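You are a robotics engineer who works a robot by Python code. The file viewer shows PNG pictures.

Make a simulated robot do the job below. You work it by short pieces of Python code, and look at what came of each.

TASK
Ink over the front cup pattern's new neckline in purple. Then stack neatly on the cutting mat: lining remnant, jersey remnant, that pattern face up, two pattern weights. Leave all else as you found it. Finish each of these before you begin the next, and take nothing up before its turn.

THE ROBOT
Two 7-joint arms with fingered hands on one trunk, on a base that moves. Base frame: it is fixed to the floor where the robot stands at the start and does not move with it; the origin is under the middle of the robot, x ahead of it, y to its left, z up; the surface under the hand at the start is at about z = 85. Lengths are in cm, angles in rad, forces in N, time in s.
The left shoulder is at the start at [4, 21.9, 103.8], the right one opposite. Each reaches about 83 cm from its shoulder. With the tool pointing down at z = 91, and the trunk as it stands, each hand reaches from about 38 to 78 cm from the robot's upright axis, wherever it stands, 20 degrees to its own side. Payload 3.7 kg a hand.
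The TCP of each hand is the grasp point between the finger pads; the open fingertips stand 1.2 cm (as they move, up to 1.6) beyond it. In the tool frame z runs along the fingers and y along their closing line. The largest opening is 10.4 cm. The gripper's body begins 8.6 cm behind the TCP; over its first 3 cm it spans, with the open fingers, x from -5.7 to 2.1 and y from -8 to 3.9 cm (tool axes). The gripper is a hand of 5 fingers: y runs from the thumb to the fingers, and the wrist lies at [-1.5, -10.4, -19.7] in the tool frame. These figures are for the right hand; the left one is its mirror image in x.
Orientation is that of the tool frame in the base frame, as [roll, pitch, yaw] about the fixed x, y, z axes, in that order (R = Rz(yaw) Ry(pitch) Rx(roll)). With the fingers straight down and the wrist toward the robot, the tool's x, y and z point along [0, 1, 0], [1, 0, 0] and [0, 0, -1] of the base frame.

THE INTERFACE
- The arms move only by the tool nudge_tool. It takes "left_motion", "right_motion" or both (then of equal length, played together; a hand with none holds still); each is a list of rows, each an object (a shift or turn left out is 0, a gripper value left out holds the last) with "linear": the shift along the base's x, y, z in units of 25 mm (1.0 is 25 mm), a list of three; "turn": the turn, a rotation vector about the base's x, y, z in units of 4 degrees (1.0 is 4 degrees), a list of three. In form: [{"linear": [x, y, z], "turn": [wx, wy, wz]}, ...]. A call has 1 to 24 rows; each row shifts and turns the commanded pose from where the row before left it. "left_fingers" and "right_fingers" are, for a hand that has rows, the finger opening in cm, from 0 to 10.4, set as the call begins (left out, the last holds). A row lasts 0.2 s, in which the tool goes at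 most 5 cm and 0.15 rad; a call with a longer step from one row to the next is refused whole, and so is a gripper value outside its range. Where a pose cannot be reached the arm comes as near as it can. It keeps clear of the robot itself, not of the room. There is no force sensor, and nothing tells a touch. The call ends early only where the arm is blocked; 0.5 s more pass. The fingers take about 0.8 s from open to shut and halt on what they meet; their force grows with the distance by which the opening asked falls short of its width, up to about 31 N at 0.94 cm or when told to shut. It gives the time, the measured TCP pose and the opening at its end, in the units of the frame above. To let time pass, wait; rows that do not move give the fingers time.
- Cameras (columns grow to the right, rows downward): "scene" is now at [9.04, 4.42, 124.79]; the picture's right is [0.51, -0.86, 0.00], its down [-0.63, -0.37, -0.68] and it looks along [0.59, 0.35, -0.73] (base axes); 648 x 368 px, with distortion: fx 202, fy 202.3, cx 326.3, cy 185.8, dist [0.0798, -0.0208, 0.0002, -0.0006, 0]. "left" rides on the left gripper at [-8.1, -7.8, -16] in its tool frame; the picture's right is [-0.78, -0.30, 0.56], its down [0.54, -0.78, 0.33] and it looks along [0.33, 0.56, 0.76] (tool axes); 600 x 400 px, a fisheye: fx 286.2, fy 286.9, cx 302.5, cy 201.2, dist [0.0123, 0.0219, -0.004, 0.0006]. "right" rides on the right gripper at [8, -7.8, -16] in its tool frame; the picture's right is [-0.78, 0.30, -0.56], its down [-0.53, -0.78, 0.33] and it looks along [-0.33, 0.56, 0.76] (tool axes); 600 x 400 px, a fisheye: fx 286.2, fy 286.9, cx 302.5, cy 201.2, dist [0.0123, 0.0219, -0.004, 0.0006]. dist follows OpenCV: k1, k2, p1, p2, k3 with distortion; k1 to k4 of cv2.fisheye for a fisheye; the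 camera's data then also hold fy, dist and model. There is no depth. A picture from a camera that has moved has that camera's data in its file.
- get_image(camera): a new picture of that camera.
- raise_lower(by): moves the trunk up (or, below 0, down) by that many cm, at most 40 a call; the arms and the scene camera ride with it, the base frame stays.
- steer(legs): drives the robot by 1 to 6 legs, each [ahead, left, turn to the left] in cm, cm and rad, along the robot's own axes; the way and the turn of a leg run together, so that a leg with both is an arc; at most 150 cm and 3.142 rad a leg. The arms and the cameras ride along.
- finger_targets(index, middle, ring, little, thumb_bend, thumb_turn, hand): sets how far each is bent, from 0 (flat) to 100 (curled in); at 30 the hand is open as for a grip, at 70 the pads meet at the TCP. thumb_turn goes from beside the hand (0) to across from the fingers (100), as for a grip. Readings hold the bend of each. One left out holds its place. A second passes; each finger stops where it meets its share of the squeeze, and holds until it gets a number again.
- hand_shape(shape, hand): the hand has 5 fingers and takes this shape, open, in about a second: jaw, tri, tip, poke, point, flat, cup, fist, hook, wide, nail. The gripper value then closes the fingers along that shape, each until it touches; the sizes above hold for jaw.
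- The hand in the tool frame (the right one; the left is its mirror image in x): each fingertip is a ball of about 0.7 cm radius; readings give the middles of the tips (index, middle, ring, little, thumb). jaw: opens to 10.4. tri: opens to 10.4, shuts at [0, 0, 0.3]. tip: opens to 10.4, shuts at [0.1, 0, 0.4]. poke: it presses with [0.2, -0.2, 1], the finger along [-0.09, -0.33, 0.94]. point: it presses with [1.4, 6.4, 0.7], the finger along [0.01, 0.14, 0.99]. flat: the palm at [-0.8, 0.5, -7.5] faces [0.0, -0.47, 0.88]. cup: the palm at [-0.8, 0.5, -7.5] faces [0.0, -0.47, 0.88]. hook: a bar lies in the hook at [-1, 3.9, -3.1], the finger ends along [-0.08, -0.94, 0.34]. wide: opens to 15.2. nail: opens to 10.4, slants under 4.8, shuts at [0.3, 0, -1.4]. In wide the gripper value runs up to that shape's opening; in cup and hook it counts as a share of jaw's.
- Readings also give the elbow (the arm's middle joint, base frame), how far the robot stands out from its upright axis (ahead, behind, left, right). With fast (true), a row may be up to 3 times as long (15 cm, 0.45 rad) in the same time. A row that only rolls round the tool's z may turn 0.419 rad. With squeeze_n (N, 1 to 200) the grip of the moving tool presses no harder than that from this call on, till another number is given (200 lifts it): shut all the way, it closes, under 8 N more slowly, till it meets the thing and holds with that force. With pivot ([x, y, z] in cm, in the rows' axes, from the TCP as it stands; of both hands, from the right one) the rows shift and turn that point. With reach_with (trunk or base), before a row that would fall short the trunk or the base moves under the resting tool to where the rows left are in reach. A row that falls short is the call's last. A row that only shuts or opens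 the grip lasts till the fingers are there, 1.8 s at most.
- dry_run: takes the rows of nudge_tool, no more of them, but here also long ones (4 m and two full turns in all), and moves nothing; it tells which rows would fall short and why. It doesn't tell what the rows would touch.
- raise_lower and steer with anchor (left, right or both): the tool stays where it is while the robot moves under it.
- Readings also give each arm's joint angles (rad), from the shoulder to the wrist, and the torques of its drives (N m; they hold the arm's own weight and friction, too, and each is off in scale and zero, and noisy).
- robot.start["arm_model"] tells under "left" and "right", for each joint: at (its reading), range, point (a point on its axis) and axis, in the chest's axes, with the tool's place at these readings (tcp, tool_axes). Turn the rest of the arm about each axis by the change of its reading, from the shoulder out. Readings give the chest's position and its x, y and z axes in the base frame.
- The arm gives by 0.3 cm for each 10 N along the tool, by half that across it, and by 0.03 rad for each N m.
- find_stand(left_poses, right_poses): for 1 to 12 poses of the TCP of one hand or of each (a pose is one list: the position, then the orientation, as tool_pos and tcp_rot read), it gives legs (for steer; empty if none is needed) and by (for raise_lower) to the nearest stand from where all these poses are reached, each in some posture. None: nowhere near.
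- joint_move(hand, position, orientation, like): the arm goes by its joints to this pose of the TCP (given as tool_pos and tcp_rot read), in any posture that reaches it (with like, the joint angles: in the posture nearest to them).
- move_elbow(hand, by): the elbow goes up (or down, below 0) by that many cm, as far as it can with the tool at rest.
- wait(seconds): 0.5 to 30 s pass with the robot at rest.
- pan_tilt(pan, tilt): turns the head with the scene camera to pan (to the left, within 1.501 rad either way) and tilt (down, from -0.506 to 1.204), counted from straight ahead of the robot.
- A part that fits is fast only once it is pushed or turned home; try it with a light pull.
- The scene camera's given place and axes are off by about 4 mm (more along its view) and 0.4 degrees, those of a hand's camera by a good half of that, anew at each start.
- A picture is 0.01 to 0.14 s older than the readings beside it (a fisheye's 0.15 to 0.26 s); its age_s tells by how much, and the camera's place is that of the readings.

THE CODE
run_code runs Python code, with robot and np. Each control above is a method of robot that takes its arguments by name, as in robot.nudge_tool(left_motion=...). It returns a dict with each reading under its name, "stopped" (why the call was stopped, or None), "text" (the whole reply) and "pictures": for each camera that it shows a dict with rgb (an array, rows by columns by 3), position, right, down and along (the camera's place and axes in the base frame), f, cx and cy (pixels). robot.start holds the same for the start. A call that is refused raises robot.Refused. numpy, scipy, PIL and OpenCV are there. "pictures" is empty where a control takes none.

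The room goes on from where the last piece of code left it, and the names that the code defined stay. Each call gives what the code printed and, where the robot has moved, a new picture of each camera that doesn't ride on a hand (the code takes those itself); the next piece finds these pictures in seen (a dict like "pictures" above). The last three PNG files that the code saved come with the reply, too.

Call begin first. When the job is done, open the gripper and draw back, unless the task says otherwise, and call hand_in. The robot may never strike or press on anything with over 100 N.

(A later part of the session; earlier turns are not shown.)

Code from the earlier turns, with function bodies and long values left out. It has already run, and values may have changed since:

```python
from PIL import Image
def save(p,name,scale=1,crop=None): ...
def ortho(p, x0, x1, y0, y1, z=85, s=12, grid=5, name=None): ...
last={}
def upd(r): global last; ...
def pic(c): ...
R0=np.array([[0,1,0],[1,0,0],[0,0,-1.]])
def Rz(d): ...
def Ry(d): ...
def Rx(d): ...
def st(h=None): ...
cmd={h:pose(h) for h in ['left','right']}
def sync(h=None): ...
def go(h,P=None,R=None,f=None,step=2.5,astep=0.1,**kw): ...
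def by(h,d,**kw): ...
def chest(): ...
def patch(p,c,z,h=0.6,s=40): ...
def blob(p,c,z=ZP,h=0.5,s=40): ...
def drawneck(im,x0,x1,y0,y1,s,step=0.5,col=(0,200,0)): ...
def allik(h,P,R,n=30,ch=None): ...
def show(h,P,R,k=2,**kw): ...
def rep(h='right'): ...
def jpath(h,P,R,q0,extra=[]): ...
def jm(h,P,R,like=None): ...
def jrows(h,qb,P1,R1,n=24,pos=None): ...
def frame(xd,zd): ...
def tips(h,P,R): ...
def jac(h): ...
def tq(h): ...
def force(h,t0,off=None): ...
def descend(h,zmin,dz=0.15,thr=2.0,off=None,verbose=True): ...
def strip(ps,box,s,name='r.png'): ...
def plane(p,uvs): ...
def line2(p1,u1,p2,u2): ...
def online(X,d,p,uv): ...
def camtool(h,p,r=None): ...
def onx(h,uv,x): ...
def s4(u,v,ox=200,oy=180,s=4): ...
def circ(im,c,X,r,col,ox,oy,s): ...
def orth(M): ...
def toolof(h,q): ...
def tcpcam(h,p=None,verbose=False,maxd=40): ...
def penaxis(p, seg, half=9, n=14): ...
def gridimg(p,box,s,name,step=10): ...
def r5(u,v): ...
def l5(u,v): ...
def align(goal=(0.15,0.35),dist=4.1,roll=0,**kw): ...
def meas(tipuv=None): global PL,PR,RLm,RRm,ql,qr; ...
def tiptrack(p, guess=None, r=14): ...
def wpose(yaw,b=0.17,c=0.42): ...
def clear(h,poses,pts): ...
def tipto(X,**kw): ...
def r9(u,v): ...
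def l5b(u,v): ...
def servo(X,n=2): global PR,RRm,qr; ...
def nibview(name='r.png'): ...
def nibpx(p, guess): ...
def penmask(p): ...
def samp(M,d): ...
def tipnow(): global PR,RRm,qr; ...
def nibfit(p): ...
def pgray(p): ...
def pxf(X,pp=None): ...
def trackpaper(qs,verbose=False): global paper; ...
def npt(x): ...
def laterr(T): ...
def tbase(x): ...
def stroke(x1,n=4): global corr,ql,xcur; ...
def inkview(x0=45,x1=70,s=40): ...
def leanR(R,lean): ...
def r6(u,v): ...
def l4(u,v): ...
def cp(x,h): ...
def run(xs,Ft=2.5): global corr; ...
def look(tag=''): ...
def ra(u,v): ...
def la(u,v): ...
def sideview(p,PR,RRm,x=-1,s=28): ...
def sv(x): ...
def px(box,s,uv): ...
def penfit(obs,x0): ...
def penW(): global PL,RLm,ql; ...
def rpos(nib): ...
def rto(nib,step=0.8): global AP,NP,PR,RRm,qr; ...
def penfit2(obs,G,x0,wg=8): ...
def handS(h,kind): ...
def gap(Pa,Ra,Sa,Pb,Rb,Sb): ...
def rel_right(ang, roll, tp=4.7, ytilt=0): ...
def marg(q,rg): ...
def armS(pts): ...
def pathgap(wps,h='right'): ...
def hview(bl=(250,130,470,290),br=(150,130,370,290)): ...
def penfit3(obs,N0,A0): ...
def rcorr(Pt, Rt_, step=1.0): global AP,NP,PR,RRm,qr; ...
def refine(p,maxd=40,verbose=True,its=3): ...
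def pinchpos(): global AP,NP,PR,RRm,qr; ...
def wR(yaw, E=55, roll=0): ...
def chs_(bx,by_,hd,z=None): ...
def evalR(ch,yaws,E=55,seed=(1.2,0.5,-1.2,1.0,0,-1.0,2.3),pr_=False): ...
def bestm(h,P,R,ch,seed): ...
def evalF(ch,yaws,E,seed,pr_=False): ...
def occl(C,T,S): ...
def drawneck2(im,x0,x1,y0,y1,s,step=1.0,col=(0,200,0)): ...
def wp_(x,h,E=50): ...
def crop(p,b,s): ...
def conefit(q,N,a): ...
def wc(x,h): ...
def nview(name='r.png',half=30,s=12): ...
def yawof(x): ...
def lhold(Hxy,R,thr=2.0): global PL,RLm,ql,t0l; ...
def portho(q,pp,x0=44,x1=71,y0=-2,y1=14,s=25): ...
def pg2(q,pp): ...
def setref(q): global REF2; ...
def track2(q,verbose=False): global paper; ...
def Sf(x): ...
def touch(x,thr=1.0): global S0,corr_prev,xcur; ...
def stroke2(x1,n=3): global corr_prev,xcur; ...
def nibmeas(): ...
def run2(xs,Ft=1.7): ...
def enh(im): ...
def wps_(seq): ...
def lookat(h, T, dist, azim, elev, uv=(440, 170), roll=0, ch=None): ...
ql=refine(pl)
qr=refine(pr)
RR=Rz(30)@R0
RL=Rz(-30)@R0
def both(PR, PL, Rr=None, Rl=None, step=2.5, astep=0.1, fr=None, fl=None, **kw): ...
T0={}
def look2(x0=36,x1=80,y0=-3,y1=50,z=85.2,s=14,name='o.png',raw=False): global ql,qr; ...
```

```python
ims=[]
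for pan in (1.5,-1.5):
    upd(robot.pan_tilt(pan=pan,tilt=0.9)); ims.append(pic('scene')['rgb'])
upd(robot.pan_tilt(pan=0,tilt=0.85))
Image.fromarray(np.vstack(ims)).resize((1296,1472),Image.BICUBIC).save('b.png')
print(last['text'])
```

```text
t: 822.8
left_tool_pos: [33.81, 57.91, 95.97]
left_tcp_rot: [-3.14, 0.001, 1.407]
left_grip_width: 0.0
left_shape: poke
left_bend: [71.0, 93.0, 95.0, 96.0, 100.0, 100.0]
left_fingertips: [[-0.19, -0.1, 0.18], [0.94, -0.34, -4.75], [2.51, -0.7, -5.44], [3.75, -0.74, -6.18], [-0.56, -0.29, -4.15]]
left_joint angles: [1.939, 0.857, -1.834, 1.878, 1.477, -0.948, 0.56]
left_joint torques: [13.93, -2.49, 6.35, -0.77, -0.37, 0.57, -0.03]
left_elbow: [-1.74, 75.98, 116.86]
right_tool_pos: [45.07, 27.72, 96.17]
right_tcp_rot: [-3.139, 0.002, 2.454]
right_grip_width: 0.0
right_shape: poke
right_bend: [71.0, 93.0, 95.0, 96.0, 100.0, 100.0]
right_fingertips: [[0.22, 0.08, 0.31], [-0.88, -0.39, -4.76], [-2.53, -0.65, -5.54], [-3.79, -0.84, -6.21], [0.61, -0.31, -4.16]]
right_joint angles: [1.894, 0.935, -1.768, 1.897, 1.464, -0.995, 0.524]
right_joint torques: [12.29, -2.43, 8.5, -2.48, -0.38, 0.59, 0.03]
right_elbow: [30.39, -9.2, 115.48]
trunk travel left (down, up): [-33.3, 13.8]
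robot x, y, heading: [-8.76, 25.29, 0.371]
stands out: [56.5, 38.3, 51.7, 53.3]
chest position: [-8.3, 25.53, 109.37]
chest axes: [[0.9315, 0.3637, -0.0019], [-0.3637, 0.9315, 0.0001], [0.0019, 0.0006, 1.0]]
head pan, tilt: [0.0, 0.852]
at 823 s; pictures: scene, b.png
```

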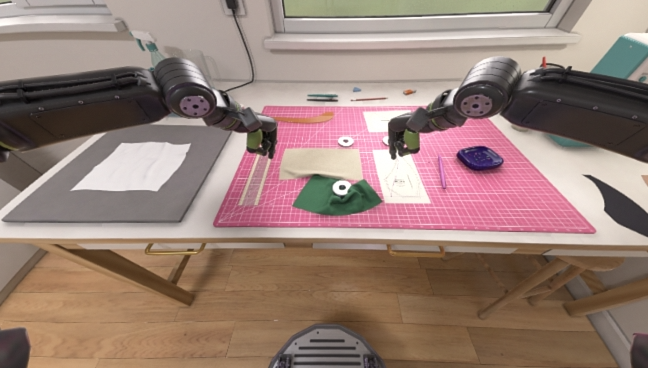

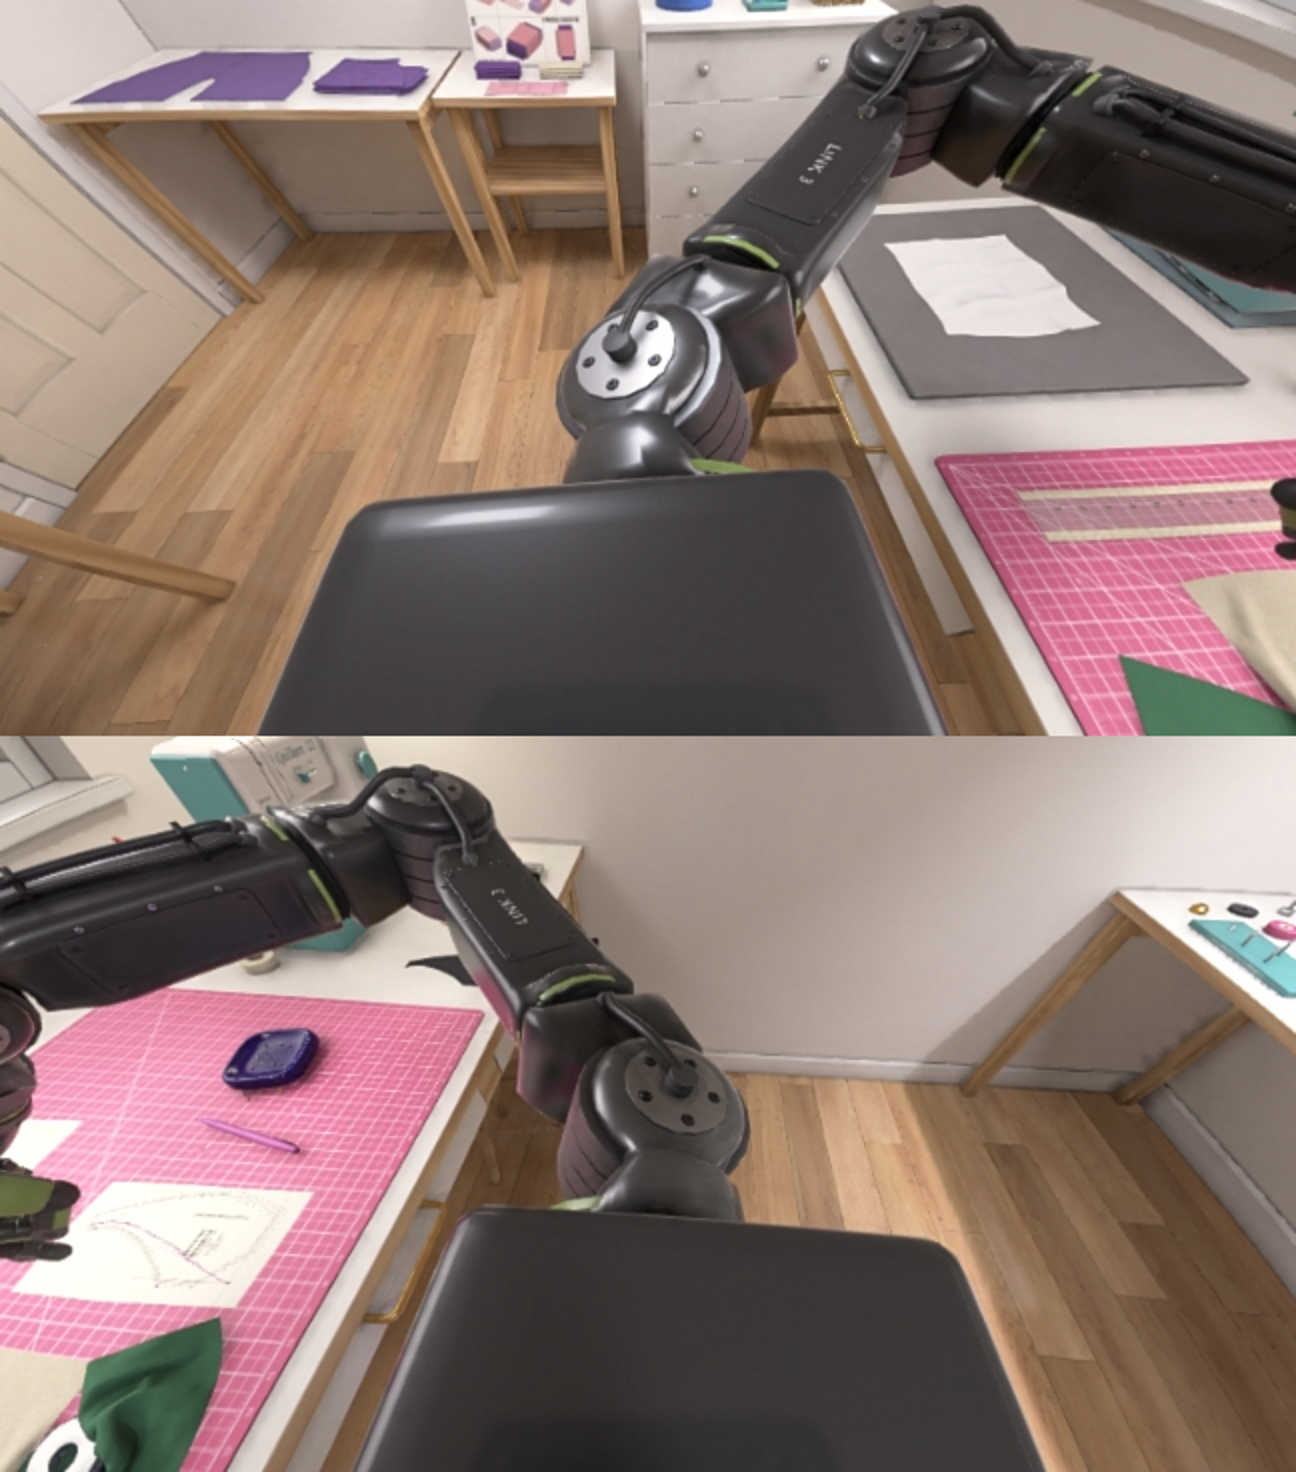

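```python
r=upd(robot.steer(legs=[[-15,-2,0]])); sync(); st(); print(chest())
for h,P,R in [('right',[36,14,86.3],RR),('left',[36,36,86.3],RL),('right',[54,19,86.3],RR),('right',[68,19,101],Ry(-30)@RR),('right',[31.5,14,85],Rz(15)@Ry(-45)@R0),('right',[31.5,14,85],Rz(15)@Ry(-60)@R0),('right',[31.5,14,85],Rz(0)@Ry(-60)@R0)]:
    print(h,P); show(h,np.array(P,float),R,k=2)
look2(x0=28,x1=60,y0=5,y1=48,s=18,raw=True)
```

```text
left [37.   39.93 96.14] rel [  0.06   0.02 -30.13] w 0.0 poke q [1.939, 0.857, -1.834, 1.876, 1.477, -0.948, 0.559] elbow [ 10.53  69.17 116.95]
right [36.82  7.81 96.18] rel [-0.15  0.12 29.86] w 0.0 poke q [1.894, 0.935, -1.768, 1.897, 1.464, -0.995, 0.524] elbow [ 10.01 -21.27 115.52]
(array([-13.8 ,  24.6 , 109.42]), array([[ 1.  , -0.01,  0.  ],
       [ 0.01,  1.  , -0.  ],
       [-0.  ,  0.  ,  1.  ]]))
right [36, 14, 86.3]
   margin 0.57 [ 1.44  0.79 -1.52  1.94  1.05 -1.06  0.74] elbow [ 14.03 -18.49 106.4 ] wrist [ 27.7    7.48 106.03]
   margin 0.57 [ 1.13  0.74 -1.13  1.94  0.96 -1.27  0.6 ] elbow [ 13.25 -17.25  99.64] wrist [ 27.7    7.48 106.03]
left [36, 36, 86.3]
   margin 0.59 [ 0.95  0.65 -0.88  1.93  0.89 -1.39  0.45] elbow [11.63 64.61 95.28] wrist [ 27.7   42.52 106.02]
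   margin 0.59 [ 1.15  0.75 -1.15  1.93  0.98 -1.23  0.57] elbow [ 12.32  66.84 100.23] wrist [ 27.7   42.52 106.02]
right [54, 19, 86.3]
   margin 0.66 [ 1.37  0.26 -1.25  0.93  1.17 -1.02  0.13] elbow [ 21.09  -3.36 103.89] wrist [ 45.7   12.48 106.03]
   margin 0.60 [ 1.26  0.2  -0.96  0.93  0.95 -1.14  0.06] elbow [ 20.62  -1.83 100.78] wrist [ 45.7   12.48 106.03]
right [68, 19, 101]
   none
right [31.5, 14, 85]
   margin 0.19 [ 0.84  0.93 -1.54  2.33  2.55  1.17 -1.52] elbow [  5.97 -21.54  95.7 ] wrist [11.28  7.02 91.56]
   margin 0.19 [ 0.87  0.93 -1.58  2.33  2.55  1.18 -1.51] elbow [  6.32 -21.54  96.1 ] wrist [11.28  7.02 91.56]
right [31.5, 14, 85]
   margin 0.31 [ 0.59  0.9  -1.44  2.2   2.06  1.12 -1.34] elbow [  2.72 -20.92  91.85] wrist [10.34  6.77 85.82]
   margin 0.31 [ 0.5   0.89 -1.33  2.2   2.04  1.06 -1.37] elbow [  1.26 -20.71  90.65] wrist [10.34  6.77 85.82]
right [31.5, 14, 85]
   margin 0.33 [ 0.57  0.71 -1.45  2.18  2.09  1.45 -1.53] elbow [  4.5  -16.38  88.13] wrist [ 9.19 12.49 85.82]
   margin 0.33 [ 0.5   0.7  -1.38  2.18  2.07  1.4  -1.56] elbow [  3.17 -16.2   87.15] wrist [ 9.19 12.49 85.82]
n 111 / 112 dpos [-0.1  -0.23 -0.01]
n 151 / 152 dpos [-0.03 -0.07 -0.02]
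at 825 s; pictures: scene, o.png, l.png, r.png
```

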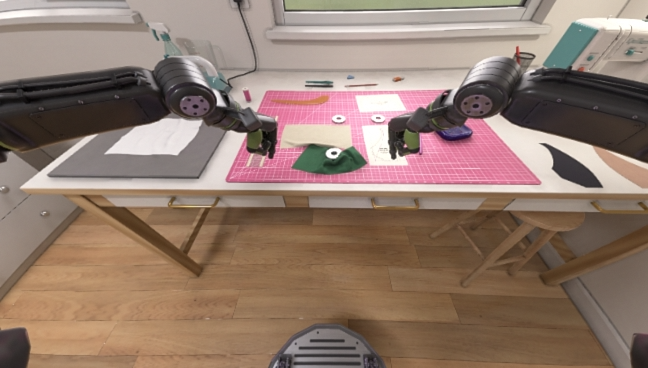

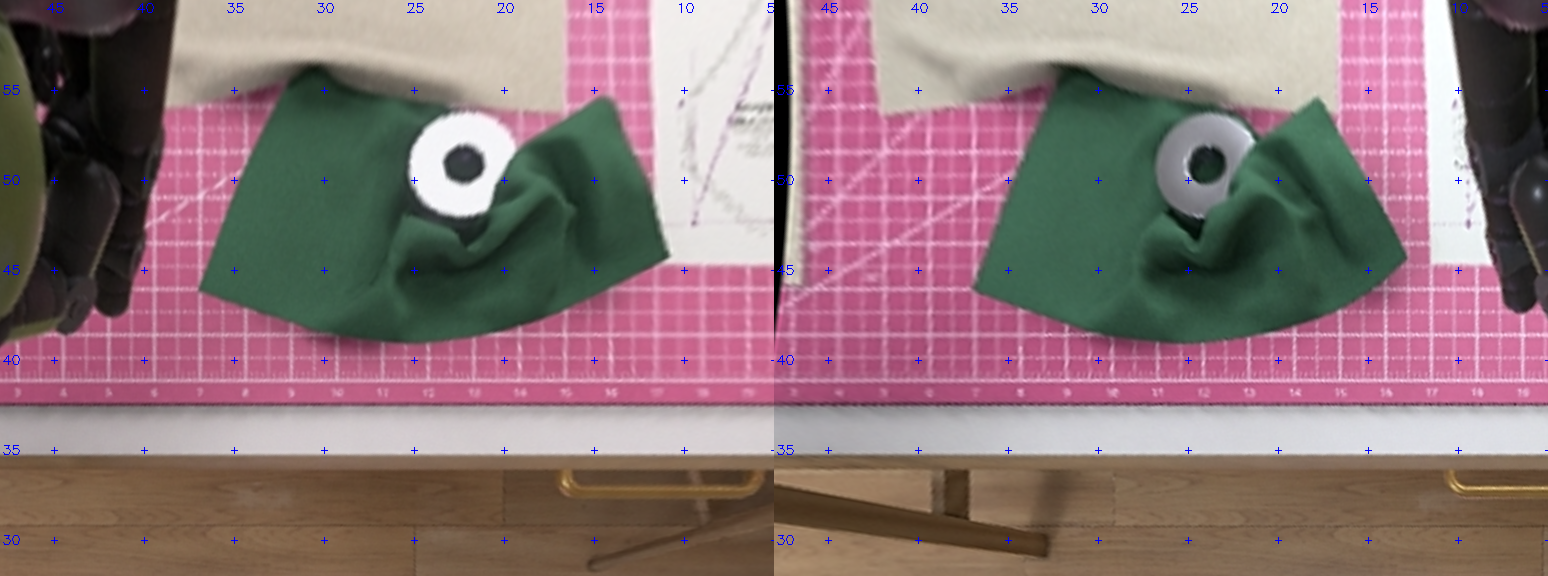

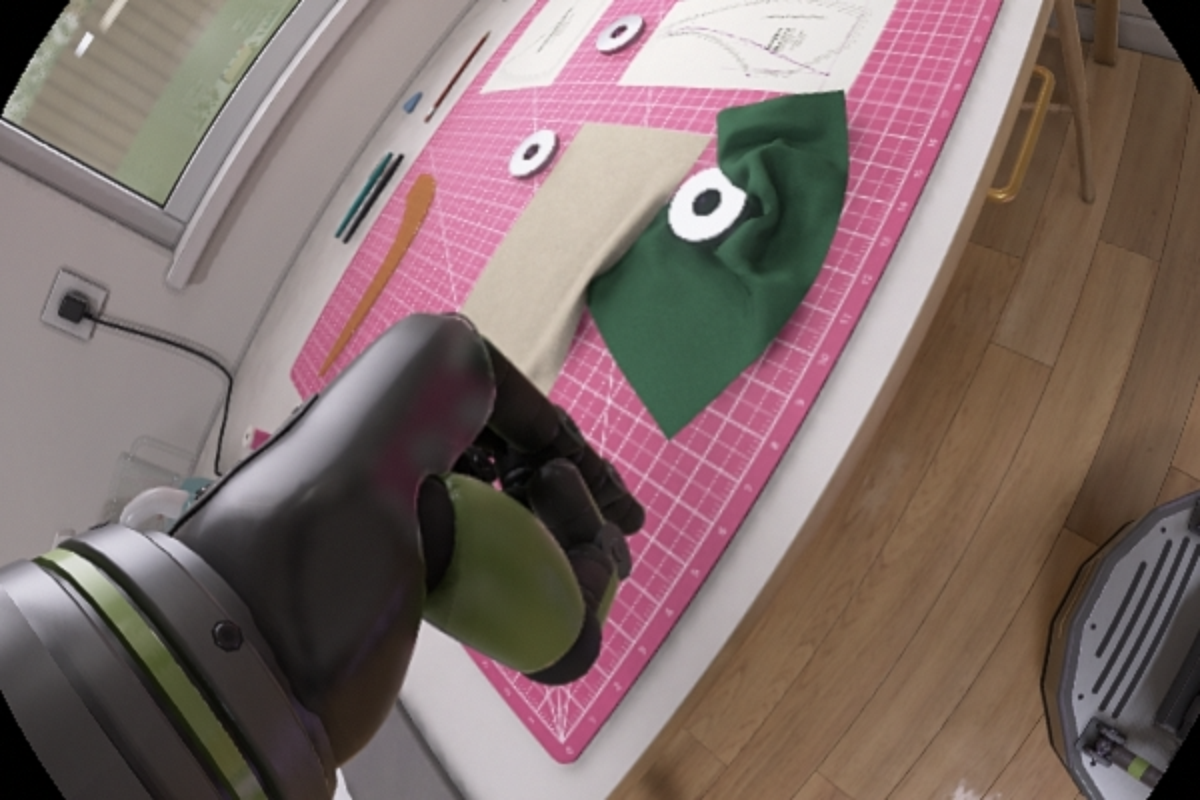

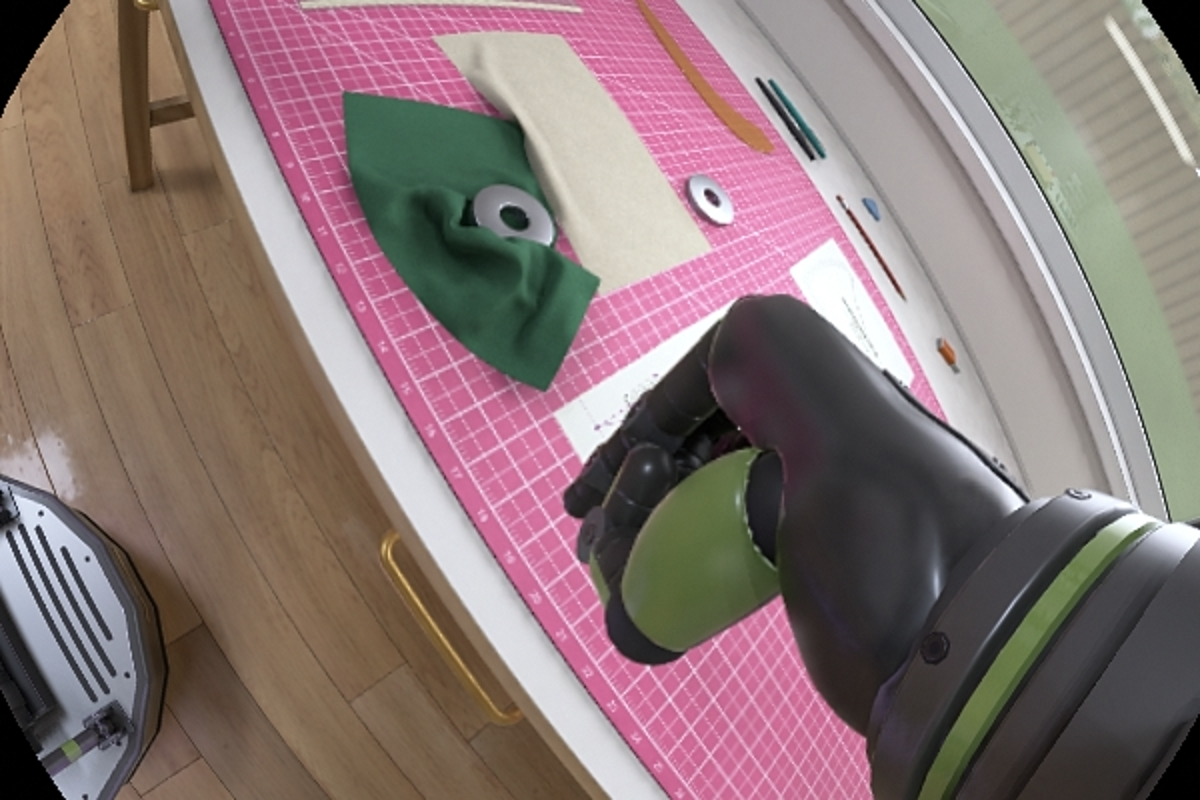

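```python
both([45.2,15.8,92],[45.8,33.5,92])
both([45.2,15.8,88.6],[45.8,33.5,87.2],step=1.2)
for h in ('right','left'):
    P,R,q=tcpcam(h); print(h,P,'tip',tips(h,P,R)[0]); save(q,h[0]+'.png',2)
```

```text
right at [45.13 15.89 92.  ] err [-0.07  0.09  0.  ] aerr [0. 0. 0.] w 0.0 t 826.3
left at [45.83 33.49 91.98] err [ 0.03 -0.01 -0.02] aerr [-0.07  0.11  0.  ] w 0.0 t 826.3
right at [45.34 15.75 88.59] err [ 0.14 -0.05 -0.01] aerr [0. 0. 0.] w 0.0 t 827.7
left at [45.97 33.43 87.14] err [ 0.17 -0.07 -0.06] aerr [-0.07  0.11  0.  ] w 0.0 t 827.7
right [45.4  15.8  88.48] tip [45.36 16.03 88.17]
left [46.23 33.33 86.9 ] tip [46.05 33.22 86.72]
at 828 s; pictures: scene, r.png, l.png
```

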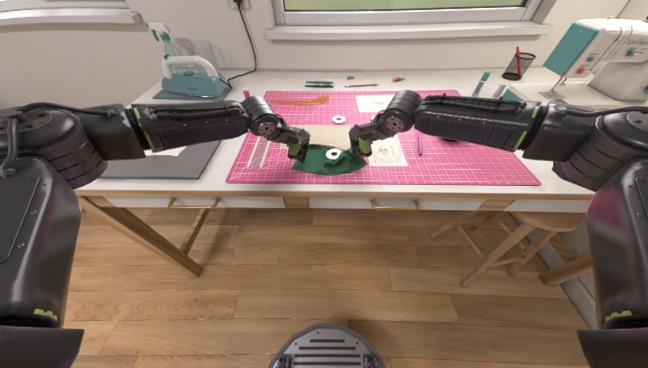

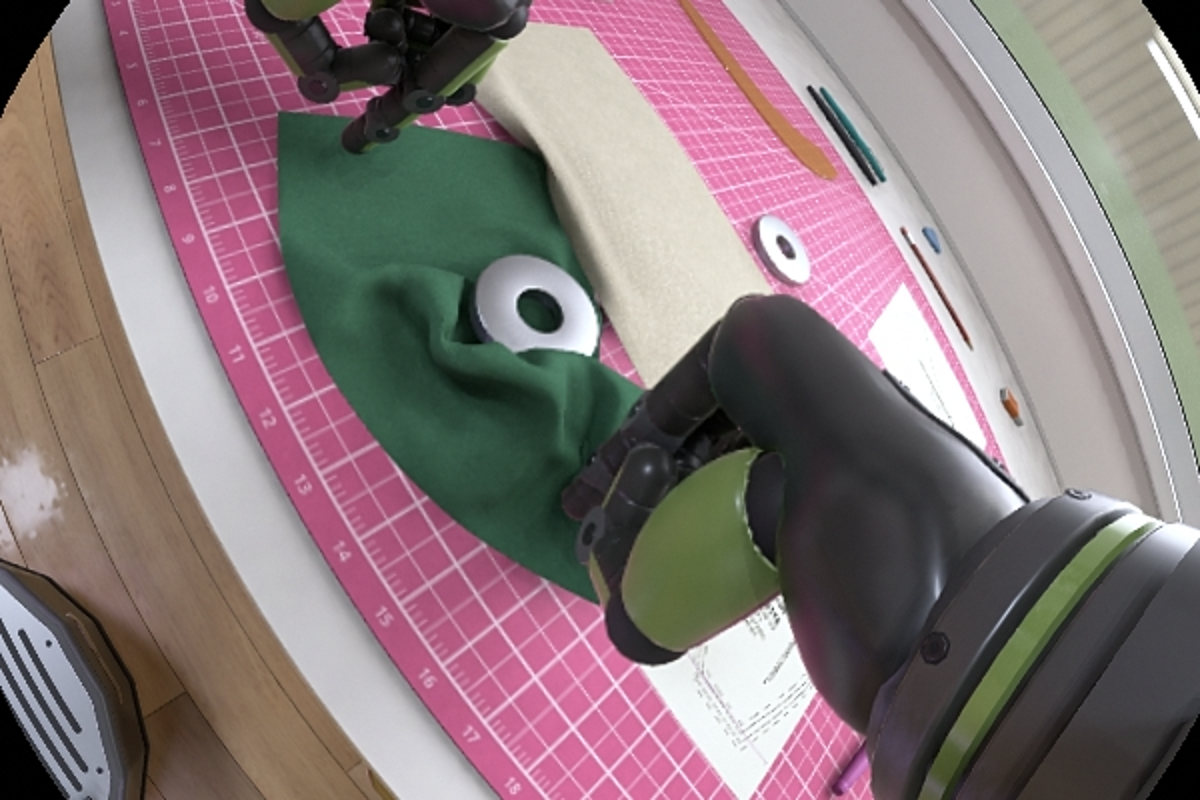

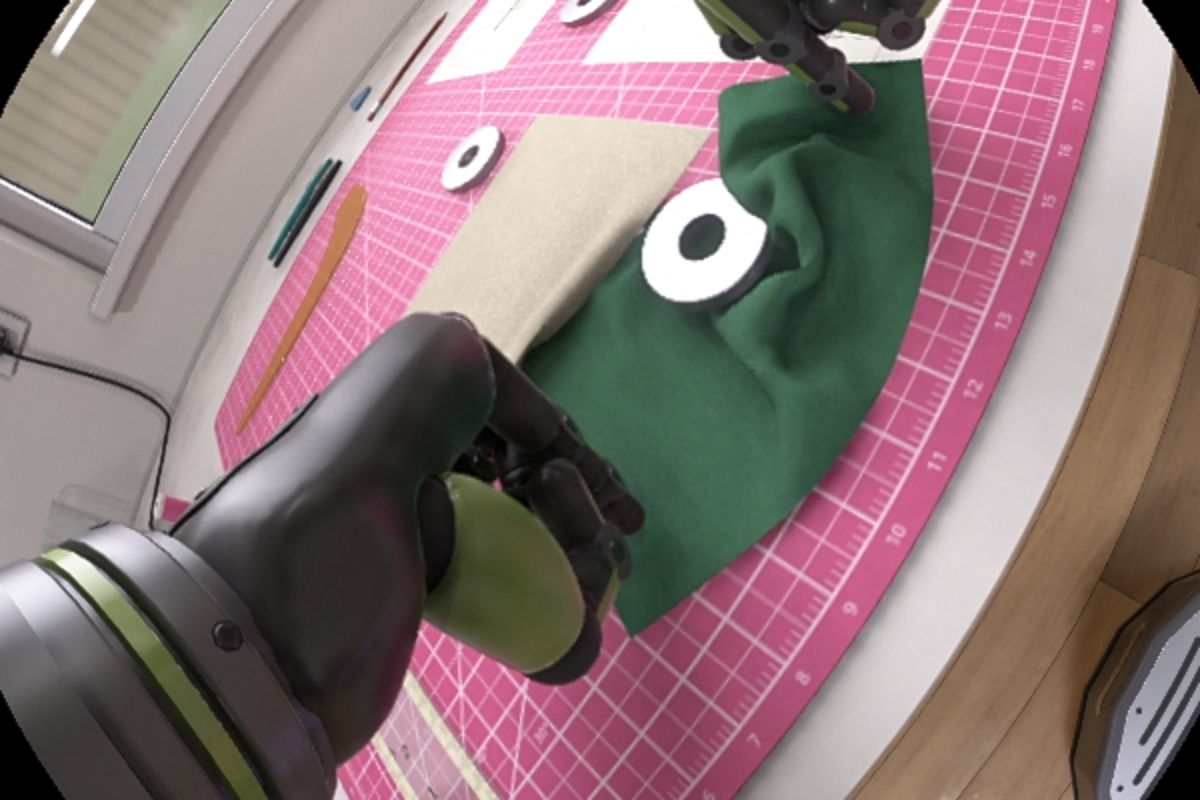

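```python
go('right',[44.8,15.3,87.2],step=0.4)
for h in ('right','left'):
    print(h); by(h,[0,0,-0.2],verbose=False); T0[h]=tq(h); print(descend(h,85.8,dz=0.15,thr=2.5))
for h in ('right','left'):
    P,R,q=tcpcam(h); print(h,P,'tip',tips(h,P,R)[0], 'F',force(h,T0[h])); save(q,h[0]+'.png',2)
```

```text
right at [44.99 15.13 87.18] err [ 0.19 -0.17 -0.02] aerr [0. 0. 0.] w 0.0 t 828.9
right
cmd z 86.70 read 86.57 F [ 0.11  0.1  -0.1 ]
cmd z 86.55 read 86.45 F [ 0.99  0.45 -0.82]
cmd z 86.40 read 86.36 F [1.59 0.44 1.46]
cmd z 86.25 read 86.43 F [1.95 0.41 3.92]
True
left
cmd z 86.70 read 86.60 F [ 0.32 -0.06 -0.19]
cmd z 86.55 read 86.45 F [ 0.77 -0.27 -0.63]
cmd z 86.40 read 86.44 F [ 1.38 -0.74  0.05]
cmd z 86.25 read 86.44 F [1.46 0.24 2.65]
True
right [44.93 15.35 86.34] tip [44.87 15.53 86.07] F [-0.57 -0.43  4.36]
left [46.14 33.32 86.26] tip [45.96 33.21 86.08] F [0.3  0.56 3.22]
at 836 s; pictures: scene, r.png, l.png
```

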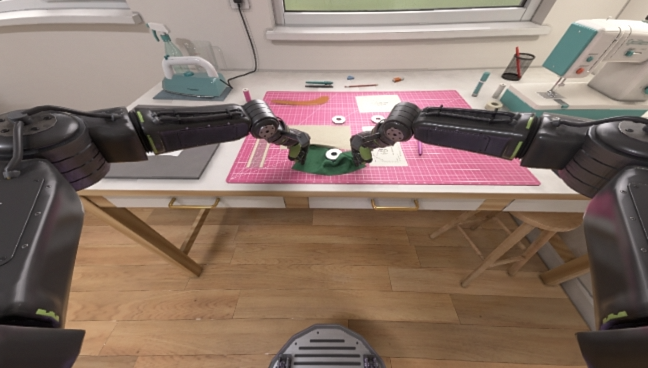

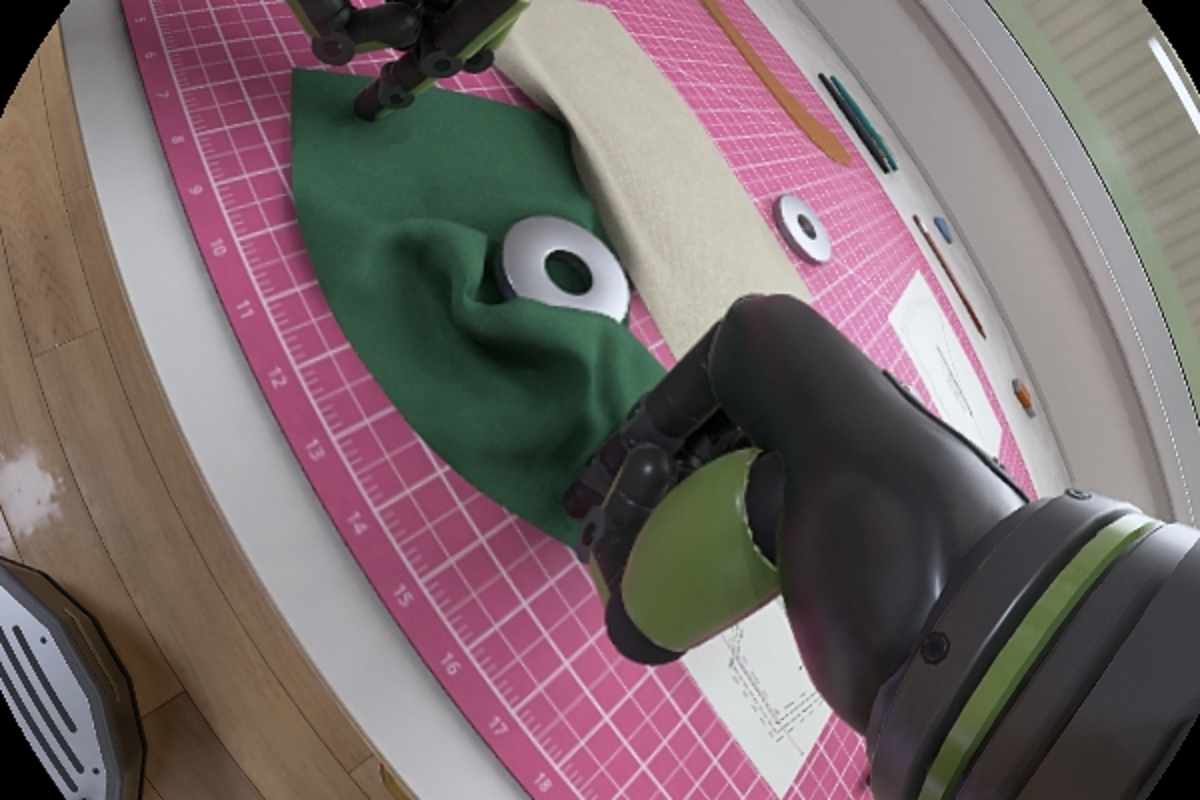

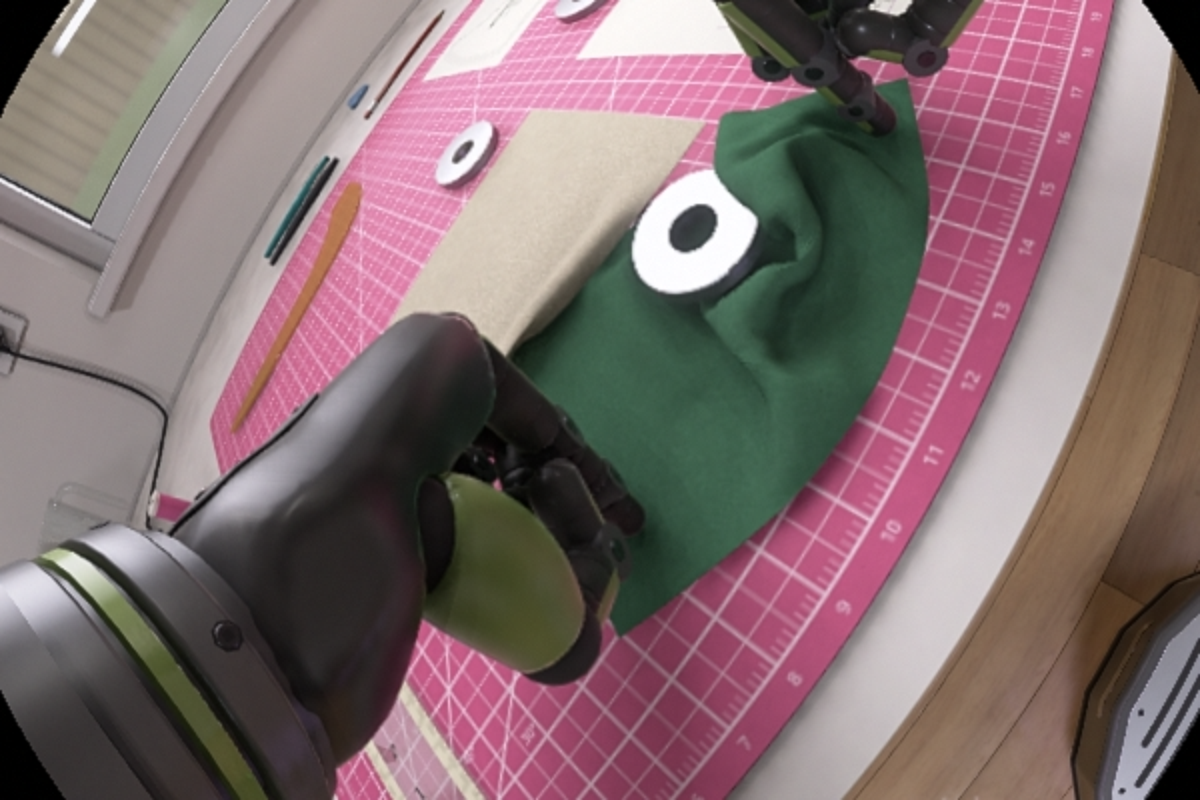

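```python
both(cmd['right'][0]+[-3.5,-0.6,-0.05],cmd['left'][0]+[-4.0,1.0,-0.1],step=0.35)
print(force('right',T0['right']),force('left',T0['left']))
look2(x0=30,x1=72,y0=5,y1=48,s=18,raw=True)
```

```text
right at [41.47 14.86 86.26] err [0.17 0.16 0.06] aerr [ 0.09 -0.15 -0.17] w 0.0 t 839.0
left at [41.89 34.48 86.2 ] err [ 0.09 -0.02  0.05] aerr [-0.05  0.03 -0.  ] w 0.0 t 839.0
[2.22 0.24 2.13] [ 1.18 -0.64  2.83]
n 65 / 68 dpos [ 0.25 -0.14 -0.02]
n 64 / 67 dpos [ 0.2  -0.2  -0.04]
at 839 s; pictures: scene, o.png, l.png, r.png
```

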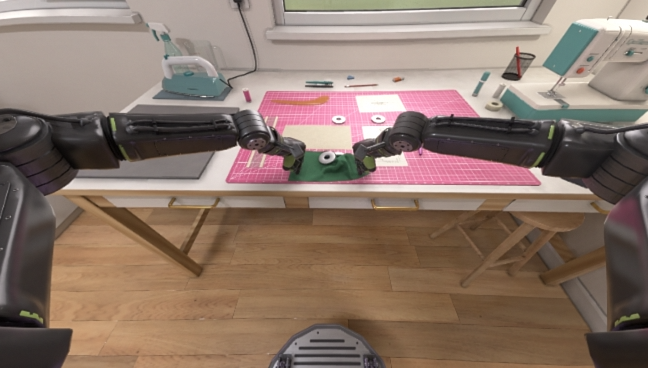

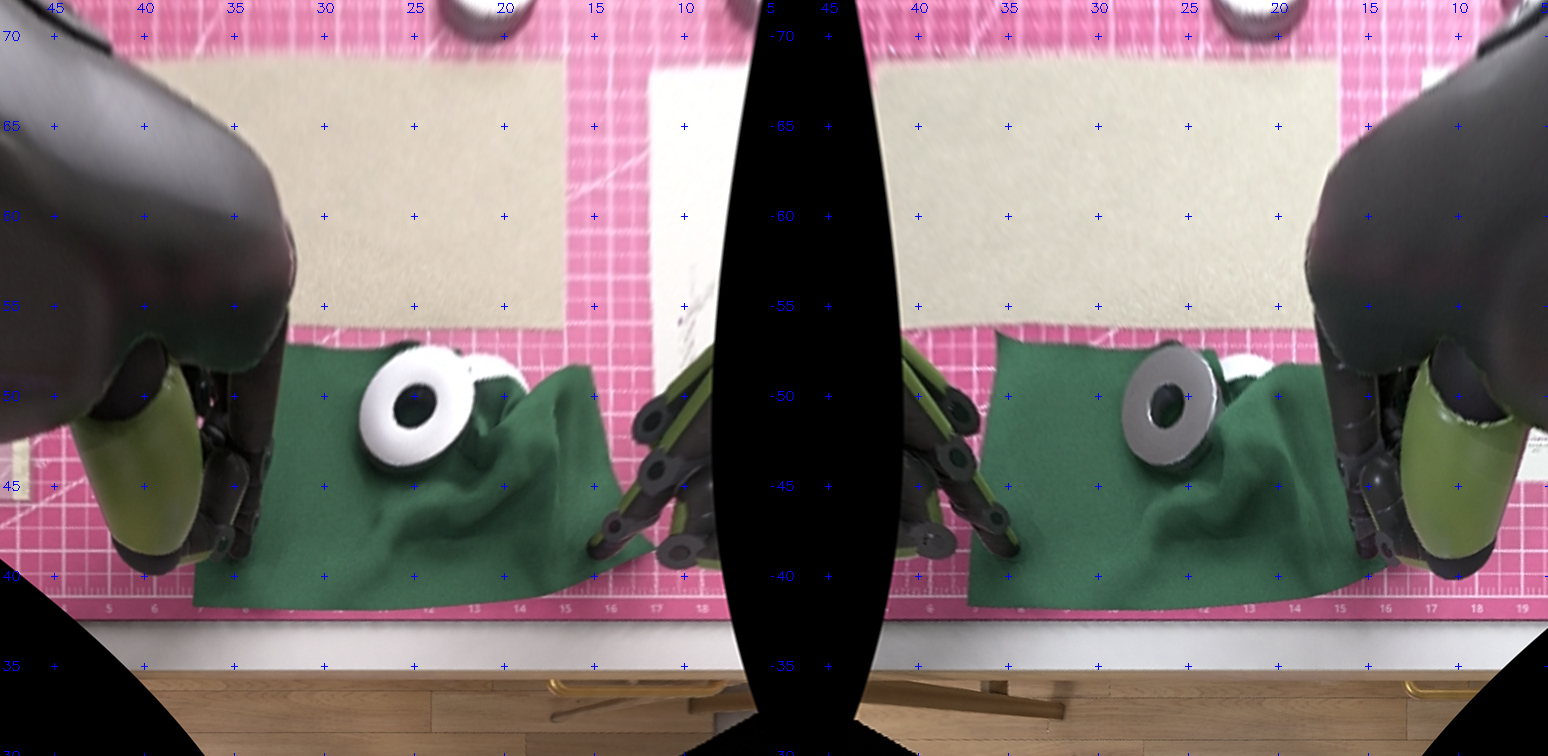

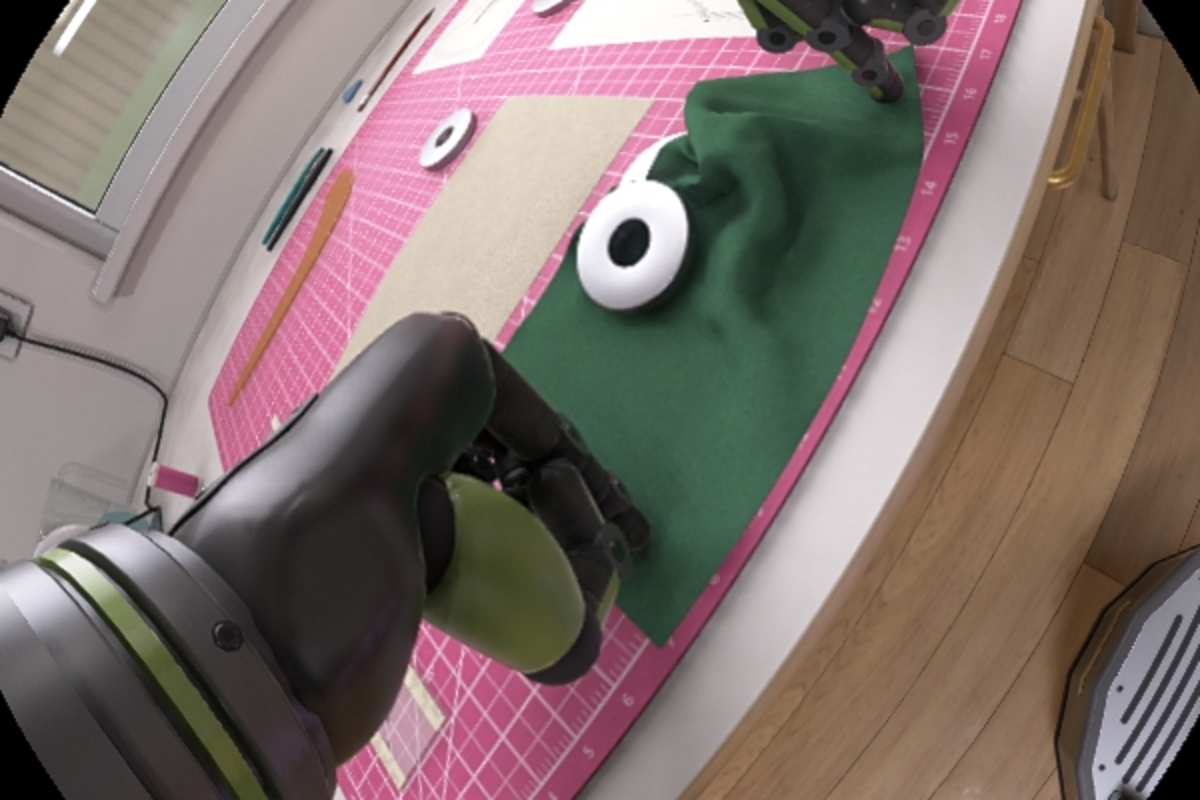

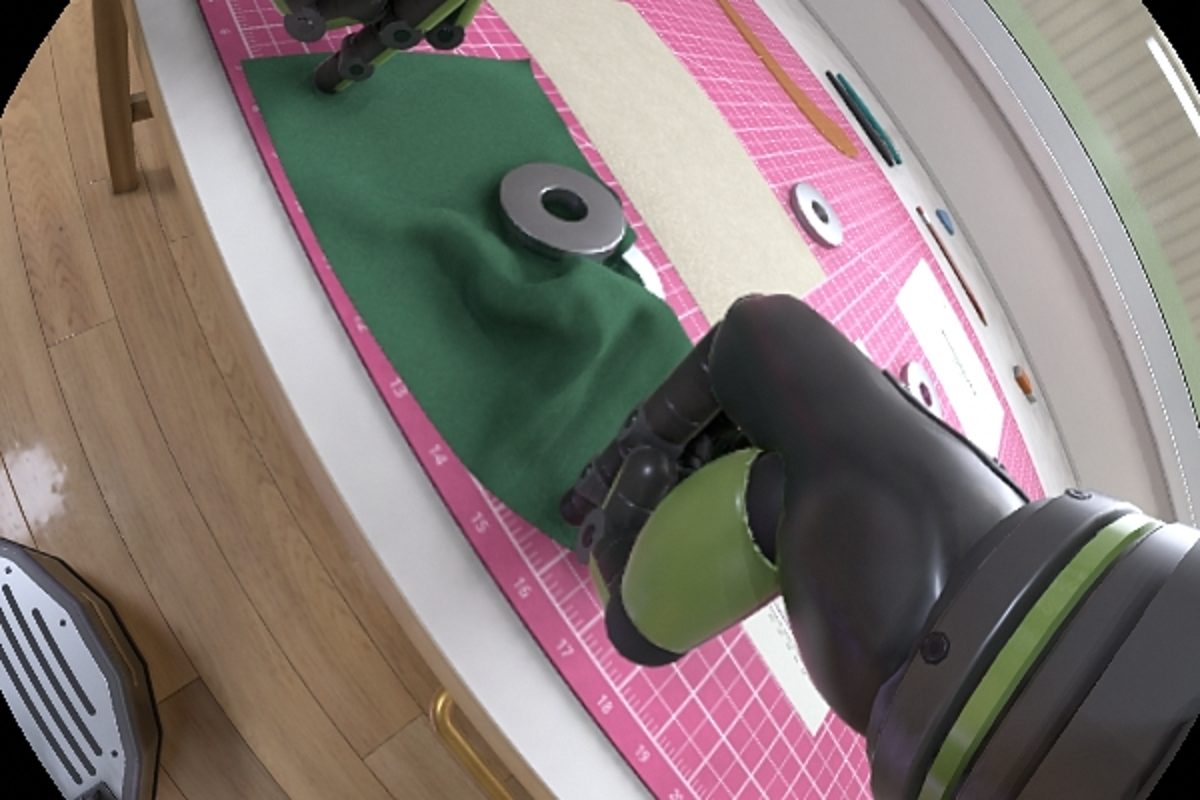

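```python
both(cmd['right'][0]+[-3.1,0.6,-0.05],cmd['left'][0]+[-3.1,1.5,-0.05],step=0.35)
print(force('right',T0['right']),force('left',T0['left']))
look2(x0=30,x1=72,y0=5,y1=48,s=18,raw=True)
```

```text
right at [38.34 15.51 86.3 ] err [0.14 0.21 0.15] aerr [ 0.16 -0.05 -0.06] w 0.0 t 841.6
left at [38.65 36.06 86.13] err [-0.05  0.06  0.03] aerr [-0.05  0.03 -0.  ] w 0.0 t 841.6
[3.22 1.46 2.63] [ 0.39 -0.24  3.34]
n 52 / 55 dpos [ 0.13 -0.17 -0.02]
n 68 / 68 dpos [ 0.08 -0.34  0.07]
at 842 s; pictures: scene, o.png, l.png, r.png
```

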